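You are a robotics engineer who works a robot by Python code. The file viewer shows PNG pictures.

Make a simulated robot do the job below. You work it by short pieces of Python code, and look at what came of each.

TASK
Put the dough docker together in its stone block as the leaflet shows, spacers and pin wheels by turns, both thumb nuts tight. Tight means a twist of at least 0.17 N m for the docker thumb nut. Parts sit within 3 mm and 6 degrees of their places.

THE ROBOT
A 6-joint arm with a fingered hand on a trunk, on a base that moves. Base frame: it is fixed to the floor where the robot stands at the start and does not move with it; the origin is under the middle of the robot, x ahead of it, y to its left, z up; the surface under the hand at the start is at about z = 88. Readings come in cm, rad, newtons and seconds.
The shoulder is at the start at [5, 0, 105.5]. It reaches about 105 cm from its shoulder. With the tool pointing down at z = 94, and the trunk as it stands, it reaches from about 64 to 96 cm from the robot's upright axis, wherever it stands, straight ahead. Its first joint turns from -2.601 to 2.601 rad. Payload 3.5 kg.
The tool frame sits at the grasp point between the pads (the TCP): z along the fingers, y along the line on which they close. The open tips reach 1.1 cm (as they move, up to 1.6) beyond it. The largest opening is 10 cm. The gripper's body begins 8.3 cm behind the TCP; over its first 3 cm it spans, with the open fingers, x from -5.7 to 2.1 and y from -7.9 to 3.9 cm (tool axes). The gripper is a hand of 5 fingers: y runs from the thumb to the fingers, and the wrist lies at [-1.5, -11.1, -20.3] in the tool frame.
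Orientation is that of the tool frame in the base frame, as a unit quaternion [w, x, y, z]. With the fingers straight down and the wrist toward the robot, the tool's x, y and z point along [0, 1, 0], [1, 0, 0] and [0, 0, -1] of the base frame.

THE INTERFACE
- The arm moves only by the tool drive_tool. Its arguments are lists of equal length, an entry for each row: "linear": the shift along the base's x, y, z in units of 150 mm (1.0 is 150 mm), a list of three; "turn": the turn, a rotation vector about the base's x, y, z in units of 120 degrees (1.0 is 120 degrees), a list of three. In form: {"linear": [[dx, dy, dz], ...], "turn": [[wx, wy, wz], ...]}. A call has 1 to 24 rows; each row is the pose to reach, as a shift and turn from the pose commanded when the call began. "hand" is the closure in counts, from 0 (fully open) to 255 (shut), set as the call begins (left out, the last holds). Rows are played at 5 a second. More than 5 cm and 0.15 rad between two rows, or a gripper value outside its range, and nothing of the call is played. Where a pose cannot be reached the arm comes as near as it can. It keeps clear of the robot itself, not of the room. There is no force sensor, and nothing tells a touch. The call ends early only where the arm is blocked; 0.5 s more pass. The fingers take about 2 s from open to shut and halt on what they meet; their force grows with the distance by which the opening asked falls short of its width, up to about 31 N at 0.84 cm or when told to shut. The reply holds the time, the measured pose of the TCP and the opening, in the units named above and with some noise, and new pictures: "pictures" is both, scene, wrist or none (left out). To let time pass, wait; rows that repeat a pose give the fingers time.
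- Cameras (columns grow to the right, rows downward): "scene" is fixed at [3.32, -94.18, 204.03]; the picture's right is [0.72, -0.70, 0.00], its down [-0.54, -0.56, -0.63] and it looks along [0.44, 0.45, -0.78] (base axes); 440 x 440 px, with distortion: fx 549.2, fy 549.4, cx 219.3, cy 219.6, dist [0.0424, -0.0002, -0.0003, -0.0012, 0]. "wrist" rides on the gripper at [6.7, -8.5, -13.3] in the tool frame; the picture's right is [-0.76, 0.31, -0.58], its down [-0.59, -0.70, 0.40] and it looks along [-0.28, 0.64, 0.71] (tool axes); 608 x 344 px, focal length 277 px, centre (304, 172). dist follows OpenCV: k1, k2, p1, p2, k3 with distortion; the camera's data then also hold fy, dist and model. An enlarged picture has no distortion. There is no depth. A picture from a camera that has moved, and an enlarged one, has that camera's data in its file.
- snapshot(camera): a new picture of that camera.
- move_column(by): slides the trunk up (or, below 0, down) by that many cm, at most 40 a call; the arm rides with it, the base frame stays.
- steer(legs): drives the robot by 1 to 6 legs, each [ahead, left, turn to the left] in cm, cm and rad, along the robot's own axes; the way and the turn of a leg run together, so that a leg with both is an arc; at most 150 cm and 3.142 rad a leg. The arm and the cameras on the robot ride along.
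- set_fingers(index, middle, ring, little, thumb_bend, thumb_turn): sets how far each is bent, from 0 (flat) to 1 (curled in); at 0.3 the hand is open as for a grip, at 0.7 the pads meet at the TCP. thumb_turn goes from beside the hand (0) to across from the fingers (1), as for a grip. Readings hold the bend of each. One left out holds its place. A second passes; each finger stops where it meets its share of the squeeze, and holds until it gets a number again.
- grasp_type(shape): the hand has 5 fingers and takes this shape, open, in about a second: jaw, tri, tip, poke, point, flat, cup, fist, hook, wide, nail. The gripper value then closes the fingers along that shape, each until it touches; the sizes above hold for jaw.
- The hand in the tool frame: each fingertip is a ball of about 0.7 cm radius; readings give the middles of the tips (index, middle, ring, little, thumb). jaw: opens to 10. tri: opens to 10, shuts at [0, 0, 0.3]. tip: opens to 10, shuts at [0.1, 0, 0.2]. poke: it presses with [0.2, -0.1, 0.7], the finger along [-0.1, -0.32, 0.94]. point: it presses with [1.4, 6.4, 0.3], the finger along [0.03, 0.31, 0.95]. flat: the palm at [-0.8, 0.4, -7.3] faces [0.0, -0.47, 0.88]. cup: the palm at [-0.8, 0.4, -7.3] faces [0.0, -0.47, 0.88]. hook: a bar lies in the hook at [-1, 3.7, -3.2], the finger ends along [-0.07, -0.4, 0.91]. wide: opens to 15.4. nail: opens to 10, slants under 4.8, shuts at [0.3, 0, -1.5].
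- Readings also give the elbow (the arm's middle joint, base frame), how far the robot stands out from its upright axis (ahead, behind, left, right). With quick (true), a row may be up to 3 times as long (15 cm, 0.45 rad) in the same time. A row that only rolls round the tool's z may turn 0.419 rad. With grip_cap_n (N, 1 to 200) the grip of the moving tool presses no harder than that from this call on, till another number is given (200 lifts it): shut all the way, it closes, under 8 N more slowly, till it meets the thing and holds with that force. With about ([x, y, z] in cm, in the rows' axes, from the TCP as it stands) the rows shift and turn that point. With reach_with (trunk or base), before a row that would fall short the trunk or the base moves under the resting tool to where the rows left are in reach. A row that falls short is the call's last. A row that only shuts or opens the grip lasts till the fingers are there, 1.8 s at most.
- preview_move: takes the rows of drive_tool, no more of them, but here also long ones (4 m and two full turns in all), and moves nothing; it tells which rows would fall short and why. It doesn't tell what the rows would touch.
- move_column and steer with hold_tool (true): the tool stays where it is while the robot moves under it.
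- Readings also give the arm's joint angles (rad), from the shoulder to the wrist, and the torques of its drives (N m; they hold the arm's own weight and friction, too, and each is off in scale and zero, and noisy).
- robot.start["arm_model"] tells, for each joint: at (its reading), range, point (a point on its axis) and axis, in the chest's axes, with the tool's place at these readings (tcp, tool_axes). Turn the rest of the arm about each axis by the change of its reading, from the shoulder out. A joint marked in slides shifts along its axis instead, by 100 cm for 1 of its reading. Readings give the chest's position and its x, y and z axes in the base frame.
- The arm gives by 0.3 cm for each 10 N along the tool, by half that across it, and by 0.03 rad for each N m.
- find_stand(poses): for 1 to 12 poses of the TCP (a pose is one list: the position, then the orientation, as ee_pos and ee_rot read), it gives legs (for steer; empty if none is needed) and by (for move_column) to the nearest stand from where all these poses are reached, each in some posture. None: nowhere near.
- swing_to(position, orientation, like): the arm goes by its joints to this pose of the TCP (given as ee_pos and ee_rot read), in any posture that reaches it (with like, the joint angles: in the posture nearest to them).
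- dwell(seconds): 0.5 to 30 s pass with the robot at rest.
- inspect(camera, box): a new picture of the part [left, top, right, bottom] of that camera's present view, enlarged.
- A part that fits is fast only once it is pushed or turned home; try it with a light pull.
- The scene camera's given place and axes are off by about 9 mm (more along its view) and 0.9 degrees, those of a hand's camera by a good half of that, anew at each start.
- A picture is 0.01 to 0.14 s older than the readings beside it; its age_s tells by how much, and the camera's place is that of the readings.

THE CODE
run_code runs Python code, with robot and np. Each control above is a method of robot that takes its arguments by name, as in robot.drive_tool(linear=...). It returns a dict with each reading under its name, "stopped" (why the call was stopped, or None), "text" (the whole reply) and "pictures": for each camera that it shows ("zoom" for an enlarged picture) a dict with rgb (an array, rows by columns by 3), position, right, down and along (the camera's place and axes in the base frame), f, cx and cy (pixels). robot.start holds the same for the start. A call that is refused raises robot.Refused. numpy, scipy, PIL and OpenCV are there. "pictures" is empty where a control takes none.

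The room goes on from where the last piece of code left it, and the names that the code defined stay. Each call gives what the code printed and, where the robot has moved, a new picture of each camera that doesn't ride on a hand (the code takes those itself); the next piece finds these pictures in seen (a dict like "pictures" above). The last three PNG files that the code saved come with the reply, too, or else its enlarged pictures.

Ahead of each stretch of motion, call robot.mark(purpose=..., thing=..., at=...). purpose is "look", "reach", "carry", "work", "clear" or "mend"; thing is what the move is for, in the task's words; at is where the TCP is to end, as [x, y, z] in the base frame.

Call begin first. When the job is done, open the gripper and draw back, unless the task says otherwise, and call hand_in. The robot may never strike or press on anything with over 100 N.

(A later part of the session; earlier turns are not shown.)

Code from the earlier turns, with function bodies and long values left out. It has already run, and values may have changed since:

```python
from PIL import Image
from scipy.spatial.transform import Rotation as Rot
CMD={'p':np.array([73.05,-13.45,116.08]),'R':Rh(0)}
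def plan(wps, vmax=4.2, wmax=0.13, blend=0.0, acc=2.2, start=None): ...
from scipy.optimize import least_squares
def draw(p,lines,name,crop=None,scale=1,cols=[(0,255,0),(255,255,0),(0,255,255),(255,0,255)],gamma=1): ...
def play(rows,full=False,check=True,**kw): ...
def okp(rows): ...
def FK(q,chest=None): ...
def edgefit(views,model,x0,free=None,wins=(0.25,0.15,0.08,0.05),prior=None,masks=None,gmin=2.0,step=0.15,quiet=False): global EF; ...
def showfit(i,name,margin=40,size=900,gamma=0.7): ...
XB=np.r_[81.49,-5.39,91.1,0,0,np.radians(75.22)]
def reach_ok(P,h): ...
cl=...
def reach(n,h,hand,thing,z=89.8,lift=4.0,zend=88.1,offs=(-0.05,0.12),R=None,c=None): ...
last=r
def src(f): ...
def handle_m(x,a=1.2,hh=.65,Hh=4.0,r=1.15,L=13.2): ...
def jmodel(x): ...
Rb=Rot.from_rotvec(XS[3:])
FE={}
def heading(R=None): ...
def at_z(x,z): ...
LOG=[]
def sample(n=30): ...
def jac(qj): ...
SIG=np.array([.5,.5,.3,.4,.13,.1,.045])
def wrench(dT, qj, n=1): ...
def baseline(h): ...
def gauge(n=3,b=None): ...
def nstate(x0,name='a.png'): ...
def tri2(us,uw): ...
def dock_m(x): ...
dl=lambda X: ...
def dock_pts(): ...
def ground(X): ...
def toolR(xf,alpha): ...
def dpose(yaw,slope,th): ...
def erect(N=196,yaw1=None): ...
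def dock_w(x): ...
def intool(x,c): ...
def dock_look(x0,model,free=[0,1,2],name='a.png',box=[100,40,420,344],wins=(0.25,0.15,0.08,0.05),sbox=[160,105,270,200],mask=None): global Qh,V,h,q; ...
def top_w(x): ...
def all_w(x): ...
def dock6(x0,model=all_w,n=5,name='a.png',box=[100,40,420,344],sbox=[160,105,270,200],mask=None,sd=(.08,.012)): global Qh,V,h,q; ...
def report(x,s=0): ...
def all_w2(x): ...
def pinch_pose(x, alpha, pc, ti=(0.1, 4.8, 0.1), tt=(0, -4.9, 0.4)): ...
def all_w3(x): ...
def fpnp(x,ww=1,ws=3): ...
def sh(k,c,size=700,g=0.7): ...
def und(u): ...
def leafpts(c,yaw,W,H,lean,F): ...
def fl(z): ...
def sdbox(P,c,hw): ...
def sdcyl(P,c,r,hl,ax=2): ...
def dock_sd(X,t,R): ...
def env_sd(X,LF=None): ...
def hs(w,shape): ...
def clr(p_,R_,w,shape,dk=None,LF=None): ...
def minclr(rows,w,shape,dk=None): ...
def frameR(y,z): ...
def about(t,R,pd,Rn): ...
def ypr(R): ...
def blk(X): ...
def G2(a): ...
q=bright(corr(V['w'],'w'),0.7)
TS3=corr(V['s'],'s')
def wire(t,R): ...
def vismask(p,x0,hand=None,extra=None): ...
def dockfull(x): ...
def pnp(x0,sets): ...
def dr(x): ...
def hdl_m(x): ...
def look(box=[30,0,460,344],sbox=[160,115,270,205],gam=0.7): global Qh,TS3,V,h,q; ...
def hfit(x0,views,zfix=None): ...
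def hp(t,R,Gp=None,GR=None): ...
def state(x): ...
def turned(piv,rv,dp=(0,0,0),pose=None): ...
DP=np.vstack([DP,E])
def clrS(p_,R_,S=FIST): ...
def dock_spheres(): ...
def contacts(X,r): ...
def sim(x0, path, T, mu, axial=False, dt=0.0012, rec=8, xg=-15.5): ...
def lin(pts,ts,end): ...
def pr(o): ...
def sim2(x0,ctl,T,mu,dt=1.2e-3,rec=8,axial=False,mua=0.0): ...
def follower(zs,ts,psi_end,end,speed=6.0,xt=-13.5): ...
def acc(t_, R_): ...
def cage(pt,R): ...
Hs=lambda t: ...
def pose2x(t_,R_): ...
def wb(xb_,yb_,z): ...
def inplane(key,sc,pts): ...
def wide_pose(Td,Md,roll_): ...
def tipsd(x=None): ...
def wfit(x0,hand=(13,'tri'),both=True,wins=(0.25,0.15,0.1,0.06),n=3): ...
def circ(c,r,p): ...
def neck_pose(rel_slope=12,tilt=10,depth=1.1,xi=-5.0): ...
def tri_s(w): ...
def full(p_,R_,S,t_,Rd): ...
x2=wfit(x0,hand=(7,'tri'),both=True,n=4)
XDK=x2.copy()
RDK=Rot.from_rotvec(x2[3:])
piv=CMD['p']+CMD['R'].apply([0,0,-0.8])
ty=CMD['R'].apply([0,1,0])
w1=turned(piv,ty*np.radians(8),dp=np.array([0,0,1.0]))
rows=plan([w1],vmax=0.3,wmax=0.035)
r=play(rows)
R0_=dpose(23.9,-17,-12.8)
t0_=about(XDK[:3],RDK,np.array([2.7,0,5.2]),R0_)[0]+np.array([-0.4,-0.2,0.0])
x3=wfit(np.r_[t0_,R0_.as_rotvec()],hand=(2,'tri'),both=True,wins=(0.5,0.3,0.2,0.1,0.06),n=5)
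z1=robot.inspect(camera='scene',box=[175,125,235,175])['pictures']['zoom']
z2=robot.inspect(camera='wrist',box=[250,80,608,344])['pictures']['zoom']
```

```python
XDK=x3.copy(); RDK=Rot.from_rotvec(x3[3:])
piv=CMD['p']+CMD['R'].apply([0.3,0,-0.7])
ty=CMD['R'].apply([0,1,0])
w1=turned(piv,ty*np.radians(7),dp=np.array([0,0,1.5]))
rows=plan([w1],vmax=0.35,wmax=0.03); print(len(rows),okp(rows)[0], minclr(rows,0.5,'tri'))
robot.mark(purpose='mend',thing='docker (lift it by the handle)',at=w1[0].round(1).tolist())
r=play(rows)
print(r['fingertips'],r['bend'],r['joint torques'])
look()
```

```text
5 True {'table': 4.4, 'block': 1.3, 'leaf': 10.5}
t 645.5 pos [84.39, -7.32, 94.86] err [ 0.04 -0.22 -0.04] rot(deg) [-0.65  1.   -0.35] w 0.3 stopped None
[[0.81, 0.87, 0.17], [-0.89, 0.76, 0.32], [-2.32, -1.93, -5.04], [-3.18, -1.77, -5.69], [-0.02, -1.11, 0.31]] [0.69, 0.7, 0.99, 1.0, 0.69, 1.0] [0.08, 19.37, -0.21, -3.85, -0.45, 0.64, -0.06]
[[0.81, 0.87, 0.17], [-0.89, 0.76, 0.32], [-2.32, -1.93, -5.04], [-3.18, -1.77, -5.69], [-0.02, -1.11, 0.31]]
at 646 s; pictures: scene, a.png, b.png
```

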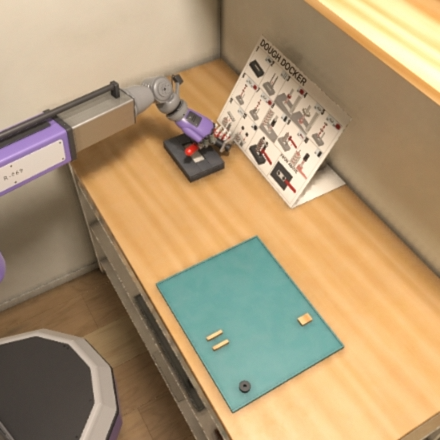

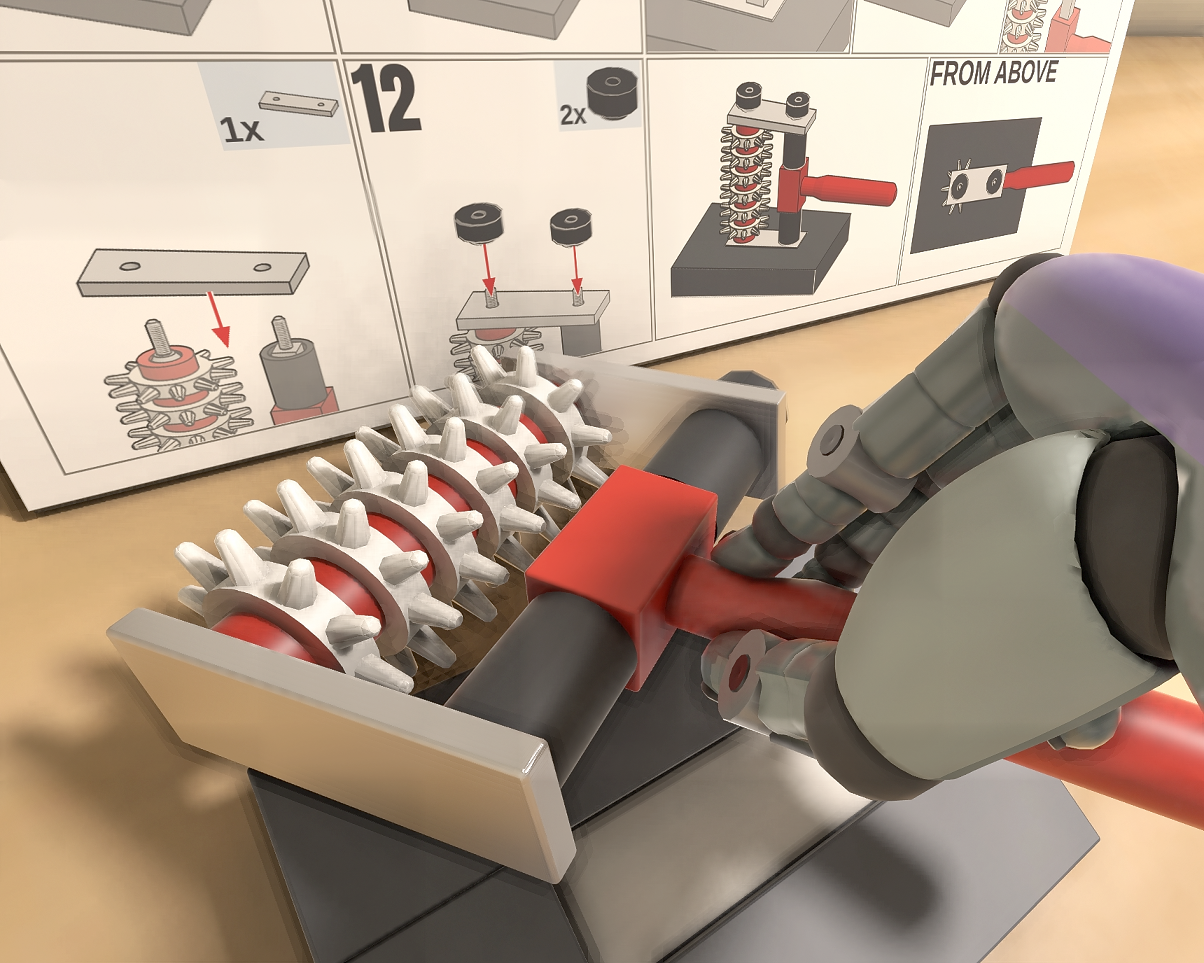

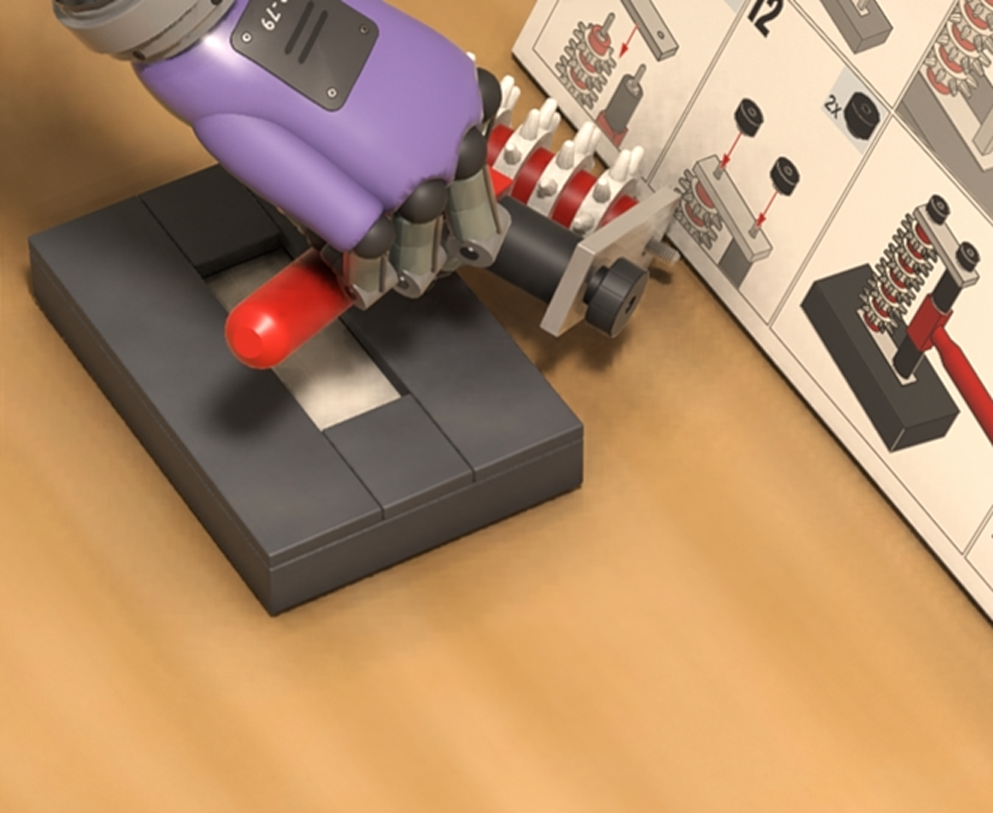

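```python
R0_=dpose(23.6,-26,-14); t0_=about(XDK[:3],RDK,np.array([2.7,0,5.2]),R0_)[0]+np.array([-0.1,-0.1,0.0])
x4=wfit(np.r_[t0_,R0_.as_rotvec()],hand=(2,'tri'),both=True,wins=(0.5,0.3,0.2,0.1,0.06),n=5); state(x4); print(tipsd(x4))
```

```text
score 425 [87.79 -0.29 94.07] yaw,slope,th [ 21.3 -27.  -13.6] handle [82.8  -7.66 96.42] top [ 90.58 -10.68  91.75]
table 0.3 at [ 4.  -2.3  9.2]
block -0.3 at [ 1.9 -2.5  1.2]
leaf 1.59 at [ 4.3  1.6 11.3]
handle in tool [array([-0.72, -0.23, -1.5 ]), array([-5.19, -0.41, -5.5 ])] axes in tool [[0.74, 0.03, 0.67], [0.65, 0.2, -0.73], [-0.16, 0.98, 0.13]]
[[-4.72, -0.01, 6.35], [-5.89, -1.24, 6.53], [-10.61, 1.22, 3.42], [-11.67, 1.17, 3.63], [-5.3, -1.05, 4.57]]
at 646 s; pictures: a.png, b.png
```

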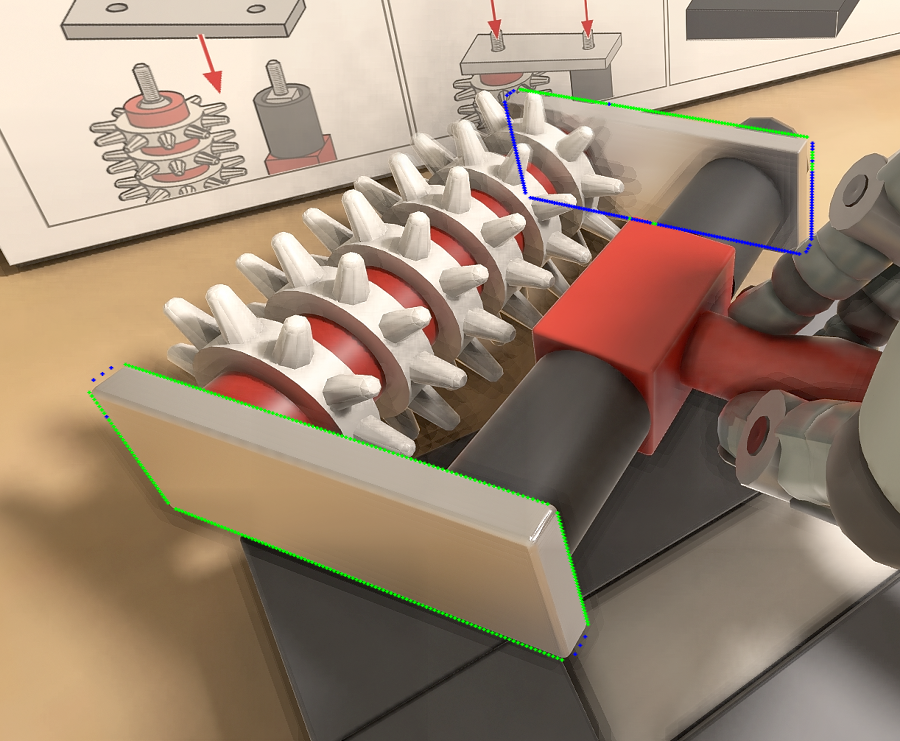

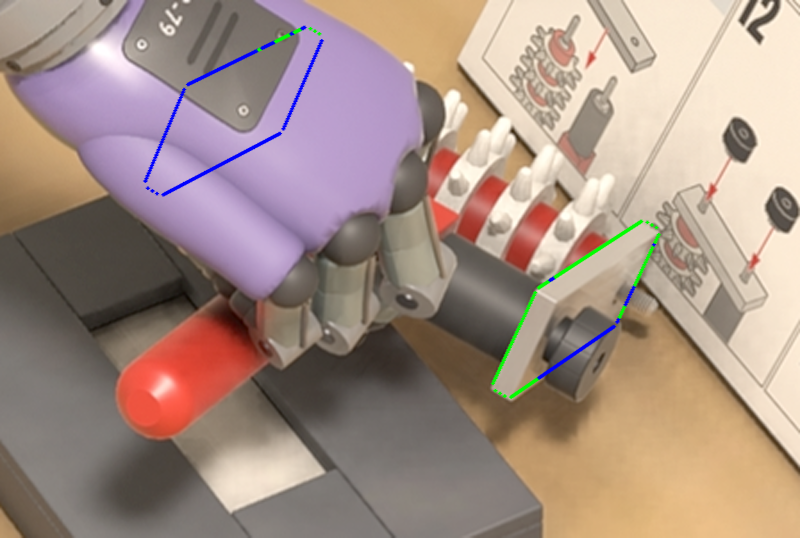

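```python
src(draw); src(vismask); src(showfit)
Image.fromarray(q['rgb']).save('a.png'); print(q['rgb'].shape, TS3['rgb'].shape)
```

```text
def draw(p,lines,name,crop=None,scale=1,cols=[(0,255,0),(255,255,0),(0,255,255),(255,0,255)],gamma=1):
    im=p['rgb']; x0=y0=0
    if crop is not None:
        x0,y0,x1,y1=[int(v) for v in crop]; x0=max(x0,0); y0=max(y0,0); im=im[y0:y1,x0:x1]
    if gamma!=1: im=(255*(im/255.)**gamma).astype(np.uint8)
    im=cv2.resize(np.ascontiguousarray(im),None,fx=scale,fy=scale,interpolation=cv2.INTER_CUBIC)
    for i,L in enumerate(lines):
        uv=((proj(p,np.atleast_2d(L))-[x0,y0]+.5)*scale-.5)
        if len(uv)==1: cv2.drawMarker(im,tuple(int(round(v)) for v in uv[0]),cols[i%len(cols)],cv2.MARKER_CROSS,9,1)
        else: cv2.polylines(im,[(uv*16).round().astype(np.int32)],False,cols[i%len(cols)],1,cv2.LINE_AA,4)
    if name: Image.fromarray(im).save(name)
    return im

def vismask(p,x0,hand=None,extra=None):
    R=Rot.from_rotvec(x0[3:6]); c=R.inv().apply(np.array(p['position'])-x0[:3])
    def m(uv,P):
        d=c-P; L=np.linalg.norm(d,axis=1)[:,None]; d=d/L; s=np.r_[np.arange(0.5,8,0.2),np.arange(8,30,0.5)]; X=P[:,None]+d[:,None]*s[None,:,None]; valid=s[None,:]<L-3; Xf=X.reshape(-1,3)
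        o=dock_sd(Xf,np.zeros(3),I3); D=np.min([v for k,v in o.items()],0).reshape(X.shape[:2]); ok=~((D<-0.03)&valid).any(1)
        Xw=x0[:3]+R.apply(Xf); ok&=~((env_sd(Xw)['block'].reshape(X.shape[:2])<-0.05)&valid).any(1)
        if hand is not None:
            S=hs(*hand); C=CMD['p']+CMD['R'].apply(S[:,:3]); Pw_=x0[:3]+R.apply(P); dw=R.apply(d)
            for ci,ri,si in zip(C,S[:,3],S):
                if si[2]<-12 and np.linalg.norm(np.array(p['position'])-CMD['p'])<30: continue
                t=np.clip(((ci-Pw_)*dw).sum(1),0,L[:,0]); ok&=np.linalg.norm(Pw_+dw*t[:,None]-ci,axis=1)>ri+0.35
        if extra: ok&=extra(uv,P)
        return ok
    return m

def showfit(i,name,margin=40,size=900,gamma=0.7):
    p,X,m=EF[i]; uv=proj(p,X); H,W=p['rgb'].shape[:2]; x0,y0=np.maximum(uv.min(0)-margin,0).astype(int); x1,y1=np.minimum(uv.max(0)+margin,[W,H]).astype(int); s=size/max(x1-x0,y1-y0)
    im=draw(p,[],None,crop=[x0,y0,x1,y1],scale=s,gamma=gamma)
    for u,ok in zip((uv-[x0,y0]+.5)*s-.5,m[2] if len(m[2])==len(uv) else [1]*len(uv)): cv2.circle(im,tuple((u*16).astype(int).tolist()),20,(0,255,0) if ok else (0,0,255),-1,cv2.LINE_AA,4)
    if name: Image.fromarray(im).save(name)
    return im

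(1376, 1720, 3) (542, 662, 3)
at 646 s; pictures: a.png
```

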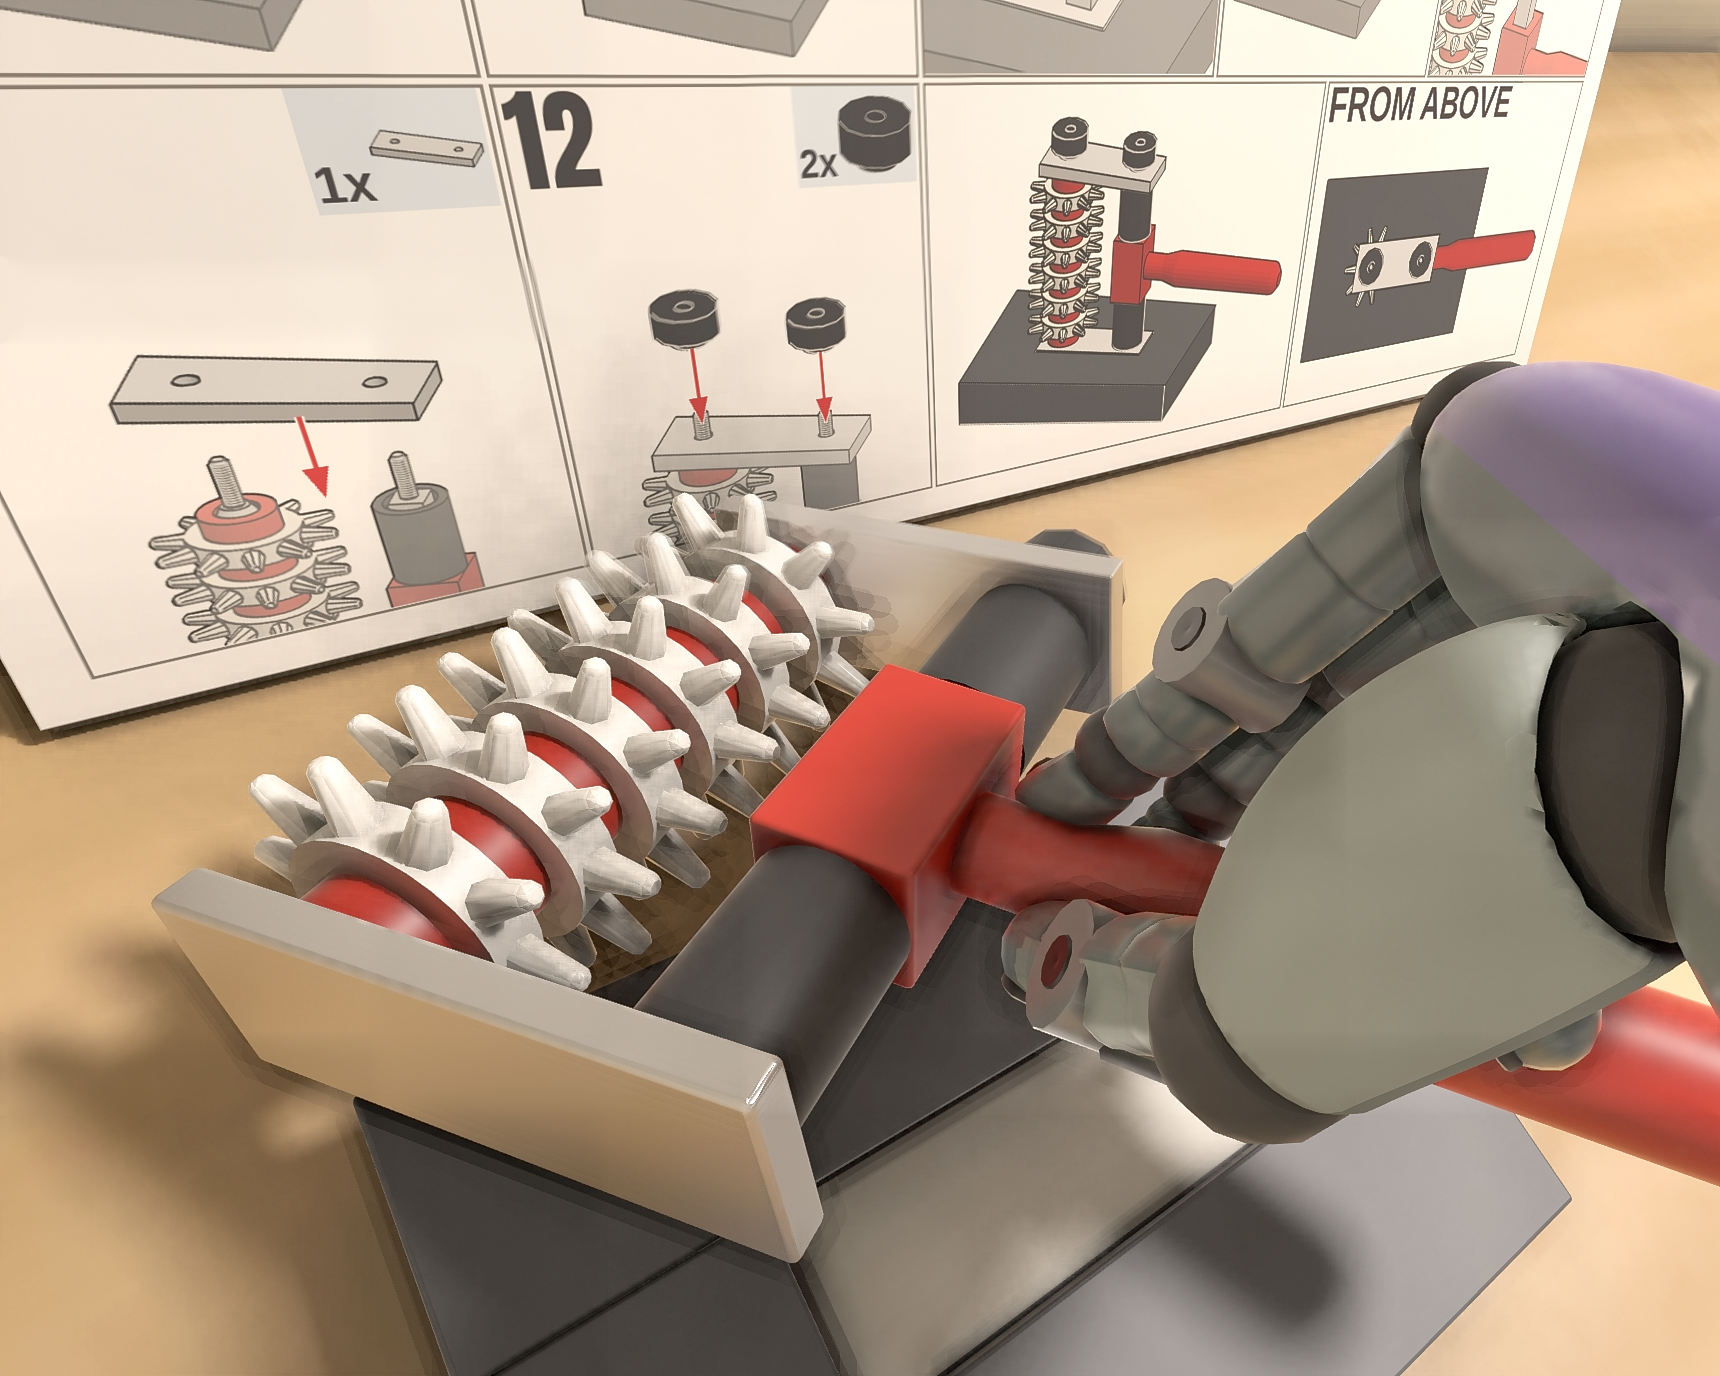

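```python
Lf=[((4.3,1.6,-.6),(152,903)),((4.3,-1.6,-.6),(261,1058)),((-4.3,1.6,-.6),(745,1110)),((-4.3,-1.6,-.6),(797,1263)),((4.3,1.6,0),(191,869)),((-4.3,1.6,0),(780,1058)),((-4.3,-1.6,0),(824,1215)),((-4.3,1.6,10.7),(1110,577)),((-4.3,1.6,11.3),(1121,560))]
x5=pnp(x4,[(q,1,1,Lf)]); dr(x5); state(x5); print(tipsd(x5))
x6=edgefit([q],dockfull,x5,wins=(0.1,0.06),step=0.08,gmin=1.2,masks=[vismask(q,x5,(2,'tri'))]); dr(x6); state(x6)
Lh=[((-1.45,1.25,3.3),(750,817)),((-1.45,1.25,7.3),(888,663)),((-3.95,1.25,7.3),(1025,704)),((-3.95,1.25,3.3),(902,873)),((-3.95,-1.25,3.3),(912,988))]
xh=pnp(x5,[(q,1,1,Lh)]); dr(xh); state(xh); print(tipsd(xh))
draw(TS3,wire(x5[:3],Rot.from_rotvec(x5[3:]))[:2]+wire(xh[:3],Rot.from_rotvec(xh[3:]))[2:],'b.png',scale=1.8); draw(q,wire(x5[:3],Rot.from_rotvec(x5[3:]))[:2]+wire(xh[:3],Rot.from_rotvec(xh[3:]))[2:],'a.png',scale=.7);
```

```text
rms 2.27 max 4.3
[87.86 -0.34 93.66] yaw,slope,th [ 21.5 -26.6 -13. ] handle [82.9  -7.74 96.01] top [ 90.75 -10.72  91.44]
table -0.02 at [ 4.  -2.3  9.2]
block -0.28 at [ 1.4 -2.3  1.2]
leaf 1.31 at [ 4.3  1.6 11.3]
handle in tool [array([-0.76, -0.1 , -1.08]), array([-5.26, -0.27, -5.05])] axes in tool [[0.75, 0.03, 0.66], [0.65, 0.19, -0.74], [-0.15, 0.98, 0.13]]
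[[-4.97, 0.27, 6.19], [-6.15, -0.96, 6.34], [-10.84, 1.57, 3.24], [-11.91, 1.53, 3.44], [-5.55, -0.75, 4.38]]
edges [404] inl 0.93 med 0.003 sd [0.003, 0.001, 0.006, 0.0, 0.001, 0.001]
[87.82 -0.31 93.94] yaw,slope,th [ 21.5 -26.9 -13.8] handle [82.85 -7.7  96.27] top [ 90.64 -10.68  91.6 ]
table 0.16 at [ 4.  -2.3  9.2]
block -0.33 at [ 1.9 -2.5  1.2]
leaf 1.47 at [ 4.3  1.6 11.3]
handle in tool [array([-0.73, -0.17, -1.34]), array([-5.2 , -0.33, -5.33])] axes in tool [[0.75, 0.03, 0.67], [0.65, 0.2, -0.73], [-0.15, 0.98, 0.13]]
rms 1.44 max 4.1
[88.11 -0.57 93.36] yaw,slope,th [ 18.7 -22.9 -11.1] handle [82.74 -7.77 95.39] top [ 90.79 -11.06  91.4 ]
table 0.05 at [ 3.5 -2.5  9.2]
block -0.08 at [ 0.9 -1.9  1.2]
leaf 1.16 at [ 4.3 -1.6 11.3]
handle in tool [array([-1.05, -0.08, -0.56]), array([-5.79, -0.5 , -4.22])] axes in tool [[0.79, 0.07, 0.61], [0.59, 0.17, -0.79], [-0.16, 0.98, 0.1]]
[[-5.02, 0.69, 6.01], [-6.28, -0.45, 6.19], [-10.86, 2.45, 3.26], [-11.93, 2.48, 3.49], [-5.73, -0.26, 4.21]]
at 646 s; pictures: b.png, a.png
```

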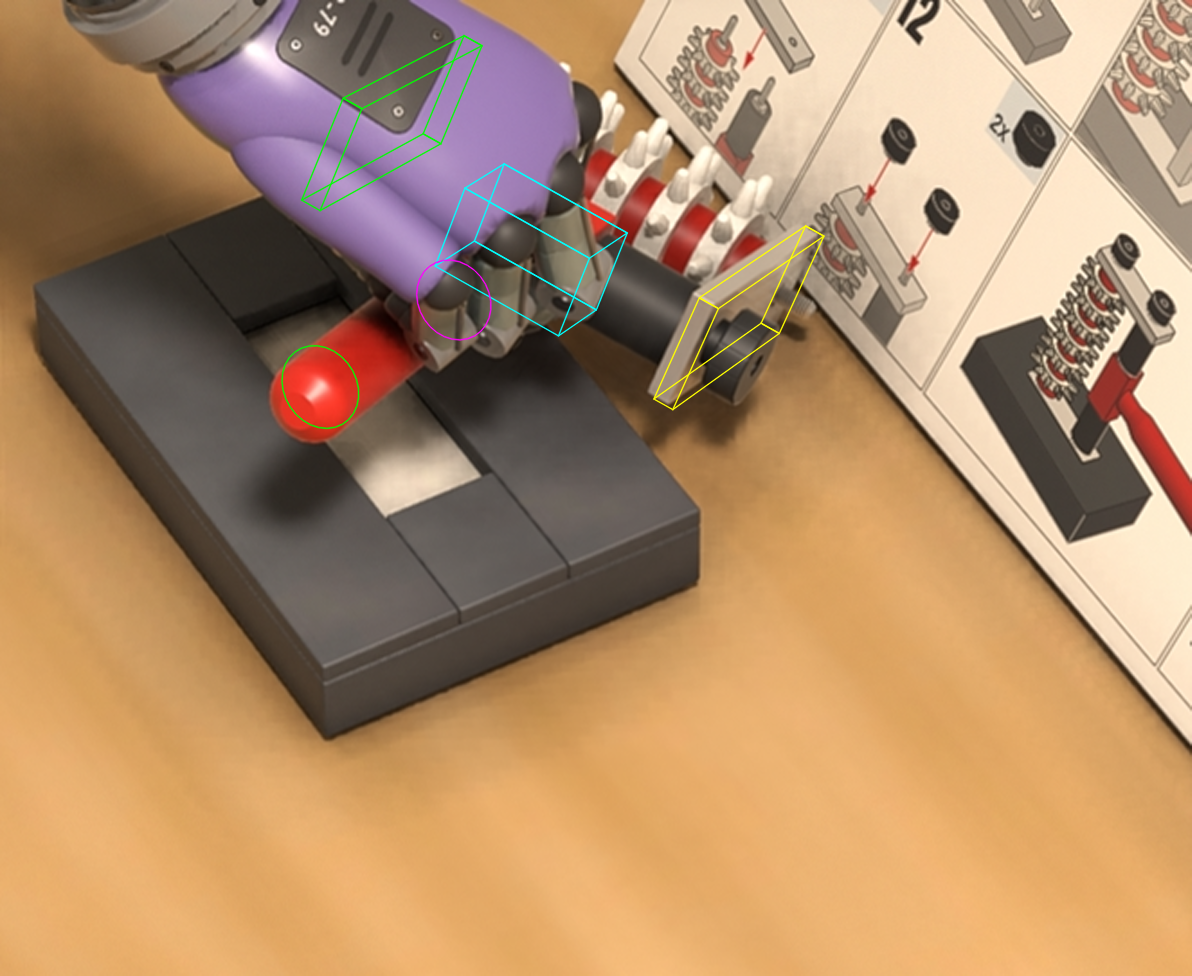

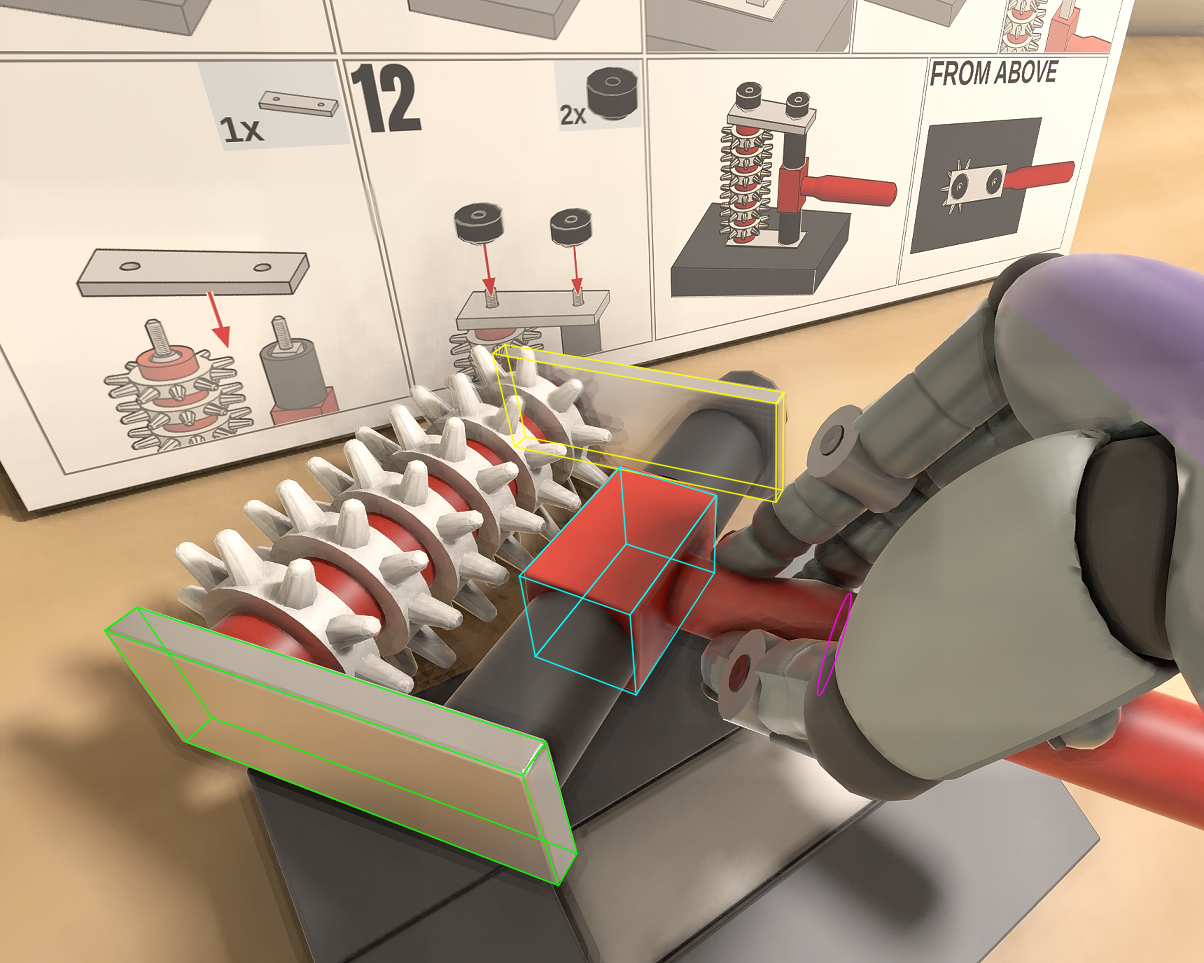

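```python
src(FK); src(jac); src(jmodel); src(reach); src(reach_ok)
print(len(LOG), SIG); import json; print(json.dumps(robot.start['arm_model'])[:2500])
```

```text
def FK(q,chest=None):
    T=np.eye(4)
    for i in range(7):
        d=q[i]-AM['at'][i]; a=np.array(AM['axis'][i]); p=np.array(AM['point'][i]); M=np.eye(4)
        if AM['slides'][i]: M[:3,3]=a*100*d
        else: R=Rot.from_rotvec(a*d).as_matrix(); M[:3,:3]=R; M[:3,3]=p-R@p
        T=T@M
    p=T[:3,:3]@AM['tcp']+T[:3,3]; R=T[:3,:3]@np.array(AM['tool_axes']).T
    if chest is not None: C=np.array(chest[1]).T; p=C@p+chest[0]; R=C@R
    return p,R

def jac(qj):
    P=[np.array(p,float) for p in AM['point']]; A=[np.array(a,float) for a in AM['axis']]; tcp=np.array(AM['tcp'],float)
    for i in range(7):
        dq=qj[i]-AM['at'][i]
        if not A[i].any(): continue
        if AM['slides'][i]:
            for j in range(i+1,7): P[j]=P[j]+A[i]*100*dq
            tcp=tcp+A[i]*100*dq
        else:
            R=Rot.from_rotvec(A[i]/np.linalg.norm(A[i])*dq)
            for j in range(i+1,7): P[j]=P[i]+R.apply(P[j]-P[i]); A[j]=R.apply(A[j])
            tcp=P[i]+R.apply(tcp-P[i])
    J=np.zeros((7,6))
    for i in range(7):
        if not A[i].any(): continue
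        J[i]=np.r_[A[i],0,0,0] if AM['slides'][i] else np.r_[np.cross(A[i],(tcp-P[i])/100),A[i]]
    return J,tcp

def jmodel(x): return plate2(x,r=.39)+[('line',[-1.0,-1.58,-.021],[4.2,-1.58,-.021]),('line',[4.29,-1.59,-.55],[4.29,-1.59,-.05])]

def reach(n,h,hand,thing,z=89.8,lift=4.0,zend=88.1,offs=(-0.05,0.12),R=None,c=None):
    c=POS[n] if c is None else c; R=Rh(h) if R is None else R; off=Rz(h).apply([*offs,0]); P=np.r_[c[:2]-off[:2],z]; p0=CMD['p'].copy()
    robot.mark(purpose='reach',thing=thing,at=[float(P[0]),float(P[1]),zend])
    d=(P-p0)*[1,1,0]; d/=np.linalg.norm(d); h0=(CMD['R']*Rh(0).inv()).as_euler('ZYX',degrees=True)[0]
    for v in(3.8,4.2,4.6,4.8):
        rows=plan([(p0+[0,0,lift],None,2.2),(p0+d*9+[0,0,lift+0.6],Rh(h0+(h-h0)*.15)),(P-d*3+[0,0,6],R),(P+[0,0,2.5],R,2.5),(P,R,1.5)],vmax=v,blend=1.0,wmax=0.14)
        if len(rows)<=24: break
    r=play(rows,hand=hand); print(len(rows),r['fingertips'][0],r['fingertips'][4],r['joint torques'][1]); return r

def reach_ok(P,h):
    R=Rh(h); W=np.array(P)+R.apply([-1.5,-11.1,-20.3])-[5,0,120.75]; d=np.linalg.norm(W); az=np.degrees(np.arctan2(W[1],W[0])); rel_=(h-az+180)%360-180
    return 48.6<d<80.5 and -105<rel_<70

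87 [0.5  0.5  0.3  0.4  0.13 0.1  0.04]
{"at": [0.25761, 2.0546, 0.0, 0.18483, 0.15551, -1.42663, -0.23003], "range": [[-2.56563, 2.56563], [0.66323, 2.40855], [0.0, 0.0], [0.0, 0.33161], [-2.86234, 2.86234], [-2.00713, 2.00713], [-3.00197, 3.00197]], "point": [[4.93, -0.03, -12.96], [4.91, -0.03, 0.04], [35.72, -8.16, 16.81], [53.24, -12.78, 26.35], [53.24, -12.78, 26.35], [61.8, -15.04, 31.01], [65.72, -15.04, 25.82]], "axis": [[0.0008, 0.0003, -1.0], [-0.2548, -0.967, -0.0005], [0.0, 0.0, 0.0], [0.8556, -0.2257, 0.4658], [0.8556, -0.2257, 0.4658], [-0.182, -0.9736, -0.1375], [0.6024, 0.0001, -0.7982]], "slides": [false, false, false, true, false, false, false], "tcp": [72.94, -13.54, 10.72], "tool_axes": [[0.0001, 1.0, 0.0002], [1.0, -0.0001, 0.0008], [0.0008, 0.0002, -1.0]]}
at 646 s; pictures: none, as the robot has not moved
```

```python
Qs=np.array([l[2]['joint angles'] for l in LOG]); Ts=np.array([l[2]['joint torques'] for l in LOG]); cl=np.array([l[2]['clock'] for l in LOG]); ws=np.array([l[2]['gripper_width'] for l in LOG])
sg=np.zeros_like(Qs)
for i in range(1,len(Qs)):
    d=Qs[i]-Qs[i-1]; sg[i]=np.where(abs(d)>0.004,np.sign(d),sg[i-1])
def gfeat(qj):
    J,_=jac(qj); p_,R_=FK(qj); up=np.array([0,0,1.]); F=[J[:,:3]@up]+[J[:,3:]@np.cross(R_[:,k]*0.01,up) for k in range(3)]
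    return np.array(F).T,J   # 7 x 4
FE=np.array([gfeat(q_)[0] for q_ in Qs]); JJ=np.array([gfeat(q_)[1] for q_ in Qs])
GM={}
for j in (1,3,4,5,6):
    if j==1: A=np.c_[FE[:,j],np.sin(Qs[:,1]),np.cos(Qs[:,1]),Qs[:,3]*np.sin(Qs[:,1]),np.ones(len(Qs)),sg[:,j]]
    elif j==3: A=np.c_[np.cos(Qs[:,1]),np.ones(len(Qs)),sg[:,j]]
    elif j==6: A=np.c_[FE[:,j],np.ones(len(Qs)),sg[:,j]]
    else: A=np.c_[FE[:,j],np.ones(len(Qs)),sg[:,j]]
    n=len(Qs)-4; s_=least_squares(lambda c:np.r_[(A[1:n]@c-Ts[1:n,j])/SIG[j],c*1e-3],np.zeros(A.shape[1]),loss='soft_l1'); res=Ts[:,j]-A@s_.x; GM[j]=s_.x
    print(j,s_.x.round(2),'mad',np.median(abs(res)).round(3),'last',res[-6:].round(2),'per N',FE[-1,j,0].round(3))
print(cl[[0,-1]], JJ[-1].round(3))
```

```text
Traceback (most recent call last):
  File "code299", line 1, in <module>
    Qs=np.array([l[2]['joint angles'] for l in LOG]); Ts=np.array([l[2]['joint torques'] for l in LOG]); cl=np.array([l[2]['clock'] for l in LOG]); ws=np.array([l[2]['gripper_width'] for l in LOG])
                 ~~~~^^^^^^^^^^^^^^^^
TypeError: list indices must be integers or slices, not str
at 646 s; pictures: none, as the robot has not moved
```

```python
print([(i,type(l).__name__,type(l[2]).__name__) for i,l in enumerate(LOG) if not isinstance(l[2],dict)][:5],sum(not isinstance(l[2],dict) for l in LOG))
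LG=[l[2] for l in LOG if isinstance(l[2],dict) and 'joint torques' in l[2]]
def gfeat(qj):
    J,_=jac(qj); p_,R_=FK(qj); up=np.array([0,0,1.]); F=[J[:,:3]@up]+[J[:,3:]@np.cross(R_[:,k]*0.01,up) for k in range(3)]
    return np.array(F).T,J
def gdata(LG):
    Qs=np.array([l['joint angles'] for l in LG]); Ts=np.array([l['joint torques'] for l in LG]); sg=np.zeros_like(Qs)
    for i in range(1,len(Qs)):
        d=Qs[i]-Qs[i-1]; sg[i]=np.where(abs(d)>0.004,np.sign(d),sg[i-1])
    FE=np.array([gfeat(q_)[0] for q_ in Qs]); o=np.ones(len(Qs)); A={}
    A[1]=np.c_[FE[:,1],np.sin(Qs[:,1]),np.cos(Qs[:,1]),Qs[:,3]*np.sin(Qs[:,1]),o,sg[:,1]]
    for j in(4,5,6): A[j]=np.c_[FE[:,j],o,sg[:,j]]
    return Qs,Ts,FE,A
Qs,Ts,FE,A_=gdata(LG); GM={}
for j,A in A_.items():
    n=len(Qs)-4; s_=least_squares(lambda c:np.r_[(A[1:n]@c-Ts[1:n,j])/SIG[j],c*1e-3],np.zeros(A.shape[1]),loss='soft_l1'); res=Ts[:,j]-A@s_.x; GM[j]=s_.x
    print(j,s_.x.round(2),'mad',np.median(abs(res)).round(3),'last',res[-6:].round(2),'per N',FE[-1,j,0].round(3))
print(len(LG),LG[0]['clock'],gfeat(Qs[-1])[1].round(3))
```

```text
[(2, 'tuple', 'list'), (7, 'tuple', 'list'), (12, 'tuple', 'list'), (17, 'tuple', 'list')] 4
1 [  12.75  -18.54  -19.77   17.01  140.33    2.17   10.84 -133.93   -0.23] mad 0.446 last [0.14 0.03 0.88 0.09 0.87 2.57] per N 0.744
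4 [  4.76  -3.59  27.85 -15.51   0.46  -0.  ] mad 0.069 last [-0.07 -0.   -0.03 -0.12 -0.23 -0.29] per N -0.07
5 [  4.49  -2.    24.03 -13.79  -0.24   0.02] mad 0.058 last [-0.06 -0.01 -0.02 -0.06  0.21  0.47] per N 0.083
6 [ 0.38  2.86 -1.88 -3.16 -0.11  0.  ] mad 0.03 last [ 0.01 -0.    0.01 -0.06  0.1   0.03] per N 0.017
83 450.2 [[-0.07 -0.74 -0.    0.    0.   -1.  ]
 [ 0.26 -0.    0.74 -0.   -1.   -0.  ]
 [ 0.    0.    0.    0.    0.    0.  ]
 [ 0.99 -0.   -0.1   0.    0.    0.  ]
 [-0.01  0.19 -0.07  0.99 -0.   -0.1 ]
 [ 0.2   0.06  0.08  0.05 -0.86  0.51]
 [ 0.03 -0.    0.02  0.4  -0.45 -0.8 ]]
at 646 s; pictures: none, as the robot has not moved
```

```python
XDK=x6.copy(); RDK=Rot.from_rotvec(x6[3:]); tD=XDK[:3]
NK=np.array([-5.6,0,5.3]); RL=np.array([2.7,0,5.3])
NT=CMD['R'].inv().apply(tD+RDK.apply(NK)-CMD['p']); RELR=RDK.inv()*CMD['R']; print('neck in tool',NT.round(2))
def hand_for(t,R,drel=0):
    # hand pose for a docker pose; drel (deg) lessens the angle between hand and handle
    Rm=R*RELR*Rot.from_rotvec([0,-np.radians(drel),0]); return t+R.apply(NK)-Rm.apply(NT),Rm
def dk_at(pd,P,yaw,slope,th): R=dpose(yaw,slope,th); return np.array(P)-R.apply(pd),R
def dclr(t,R):
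    o=env_sd(t+R.apply(DP)); return {k:round(float(v.min()),1) for k,v in o.items()}
rl=tD+RDK.apply(RL); print('roller mid',rl.round(2),blk(rl).round(2))
RLT=XB[:3]+Rb.apply([-0.2-5.3,-3.6,2.7]); print('target roller mid',RLT.round(2))
ax=RDK.apply([0,0,1])
seq=[]
for a,drel,up in[(0,0,0),(6,8,0),(13,14,0)]:
    Q=Rot.from_rotvec(-ax*np.radians(a)); R=Q*RDK; seq.append((rl-R.apply(RL),R,drel))
for P,y_,s_,th_ in[(rl+[-.3,0,1.6],20,-50,-9),(rl+[-.8,0,3.0],17,-52,-3),(np.r_[(rl[:2]+RLT[:2])/2,RLT[2]+1.5],2,-52,0),(RLT+[0,0,1.2],-14.8,-52,0),(RLT,-14.8,-52,0)]: seq.append((*dk_at(RL,P,y_,s_,th_),5))
for s_,drel in[(-35,15),(-15,22),(4,26)]: seq.append((*dk_at(RL,RLT,-14.8,s_,0),drel))
for t_,R_,drel in seq:
    p_,Rm=hand_for(t_,R_,drel); print(ypr(R_).round(0),p_.round(1),'tool z',Rm.apply([0,0,1]).round(2),dclr(t_,R_),full(p_,Rm,tri_s(.3),t_,R_).__repr__()[:140],okp([(p_,Rm)])[0])
```

```text
neck in tool [ 0.27  0.09 -0.39]
roller mid [91.42 -4.42 91.6 ] [ 3.5  -9.35  0.5 ]
target roller mid [ 83.55 -11.63  93.8 ]
[ 22. -27. -14.] [84.4 -7.1 94.9] tool z [ 0.24  0.15 -0.96] {'table': 0.2, 'block': -0.3, 'leaf': 1.5} {'table': 5.49, 'block': 2.44, 'leaf': 11.16, 'base': 2.43, 'top': 3.25, 'slv': 0.03, 'hub': 0.02, 'whl': 3.97, 'hdl': -1.28, 'nut': 4.19, ' True
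[ 23. -33. -15.] [84.7 -7.2 95.7] tool z [ 0.01  0.07 -1.  ] {'table': 0.1, 'block': -0.2, 'leaf': 1.3} {'table': 6.45, 'block': 3.4, 'leaf': 11.14, 'base': 2.28, 'top': 3.13, 'slv': 0.05, 'hub': 0.04, 'whl': 3.99, 'hdl': -0.85, 'nut': 4.14, 's True
[ 26. -39. -16.] [85.3 -7.2 96.5] tool z [-0.2  -0.   -0.98] {'table': 0.1, 'block': -0.4, 'leaf': 1.2} {'table': 7.28, 'block': 4.23, 'leaf': 10.49, 'base': 2.17, 'top': 3.03, 'slv': 0.09, 'hub': 0.07, 'whl': 4.02, 'hdl': -0.41, 'nut': 4.11, ' True
[ 20. -50.  -9.] [85.8 -6.3 99.2] tool z [-0.19 -0.09 -0.98] {'table': 2.2, 'block': 0.3, 'leaf': 2.5} {'table': 10.01, 'block': 6.96, 'leaf': 11.87, 'base': 2.33, 'top': 3.18, 'slv': 0.04, 'hub': 0.03, 'whl': 3.98, 'hdl': -0.99, 'nut': 4.16,  True
[ 17. -52.  -3.] [ 85.4  -6.  100.8] tool z [-0.2  -0.16 -0.97] {'table': 3.8, 'block': 1.1, 'leaf': 3.7} {'table': 11.62, 'block': 8.57, 'leaf': 13.09, 'base': 2.33, 'top': 3.18, 'slv': 0.04, 'hub': 0.03, 'whl': 3.98, 'hdl': -0.99, 'nut': 4.16,  True
[  2. -52.   0.] [ 82.   -8.2 101.5] tool z [-0.23 -0.15 -0.96] {'table': 4.6, 'block': 1.6, 'leaf': 6.8} {'table': 12.35, 'block': 9.3, 'leaf': 16.1, 'base': 2.33, 'top': 3.18, 'slv': 0.04, 'hub': 0.03, 'whl': 3.98, 'hdl': -0.99, 'nut': 4.16, 's True
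[-15. -52.   0.] [ 78.3 -10.2 101.2] tool z [-0.26 -0.08 -0.96] {'table': 4.3, 'block': 1.3, 'leaf': 10.0} {'table': 12.05, 'block': 9.0, 'leaf': 16.35, 'base': 2.33, 'top': 3.18, 'slv': 0.04, 'hub': 0.03, 'whl': 3.98, 'hdl': -0.99, 'nut': 4.16, ' True
[-15. -52.   0.] [ 78.3 -10.2 100. ] tool z [-0.26 -0.08 -0.96] {'table': 3.1, 'block': 0.1, 'leaf': 9.4} {'table': 10.85, 'block': 7.8, 'leaf': 15.75, 'base': 2.33, 'top': 3.18, 'slv': 0.04, 'hub': 0.03, 'whl': 3.98, 'hdl': -0.99, 'nut': 4.16, ' True
[-15. -35.   0.] [76.7 -9.8 98.2] tool z [-0.15 -0.13 -0.98] {'table': 3.1, 'block': 0.1, 'leaf': 9.4} {'table': 9.03, 'block': 5.98, 'leaf': 17.53, 'base': 2.15, 'top': 3.02, 'slv': 0.09, 'hub': 0.08, 'whl': 4.03, 'hdl': -0.32, 'nut': 4.1, 's True
[-15. -15.   0.] [75.6 -9.5 95.5] tool z [ 0.06 -0.2  -0.98] {'table': 3.1, 'block': 0.1, 'leaf': 9.4} {'table': 6.32, 'block': 3.27, 'leaf': 18.7, 'base': 2.02, 'top': 2.9, 'slv': 0.15, 'hub': 0.12, 'whl': 4.08, 'hdl': -0.27, 'nut': 4.03, 'st True
[-15.   4.   0.] [75.4 -9.5 92.8] tool z [ 0.3  -0.27 -0.92] {'table': 3.1, 'block': 0.1, 'leaf': 9.4} {'table': 3.51, 'block': 0.46, 'leaf': 18.08, 'base': 1.95, 'top': 2.84, 'slv': 0.19, 'hub': 0.15, 'whl': 4.11, 'hdl': -0.34, 'nut': 3.95, ' True
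at 646 s; pictures: scene
```

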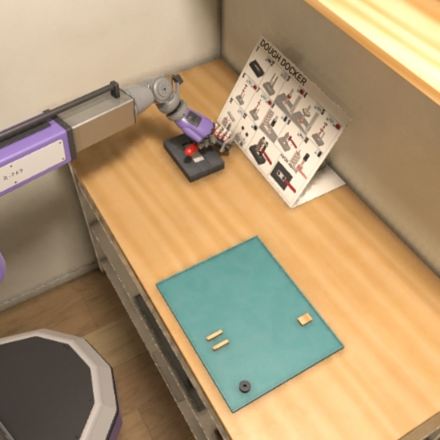

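```python
wps=[hand_for(*seq[i]) for i in(1,2)]
rows=plan(wps,vmax=0.5,wmax=0.07,blend=0.3); print(len(rows))
robot.mark(purpose='mend',thing='docker (lift it by the handle)',at=wps[-1][0].round(1).tolist())
r=play(rows); print(r['fingertips'],r['bend'],r['joint torques'])
def load(r=None):
    r=last if r is None else r; qj=np.array(r['joint angles']); F,J=gfeat(qj); T=np.array(r['joint torques'])
    A={1:np.r_[F[1],np.sin(qj[1]),np.cos(qj[1]),qj[3]*np.sin(qj[1]),1,0]}; A.update({j:np.r_[F[j],1,0] for j in(4,5,6)})
    return {j:(round(float(T[j]-A[j]@GM[j]),2),round(float(F[j,0]),3)) for j in A}
print(load()); look()
```

```text
7
t 649.0 pos [85.25, -7.28, 96.59] err [-0.03 -0.06  0.04] rot(deg) [-0.65  0.46 -0.52] w 0.2 stopped None
[[0.86, 0.89, 0.28], [-0.91, 1.12, 0.56], [-2.31, -1.71, -4.25], [-3.27, -1.63, -4.97], [0.17, -1.19, 0.46]] [0.69, 0.66, 0.95, 0.97, 0.69, 1.0] [0.04, 18.79, -0.34, -1.92, -0.55, -0.03, -0.05]
{1: (0.36, 0.75), 4: (-0.27, -0.098), 5: (0.1, 0.008), 6: (0.04, 0.002)}
[[0.86, 0.89, 0.28], [-0.91, 1.12, 0.56], [-2.31, -1.71, -4.25], [-3.27, -1.63, -4.97], [0.17, -1.19, 0.46]]
at 649 s; pictures: scene, a.png, b.png
```

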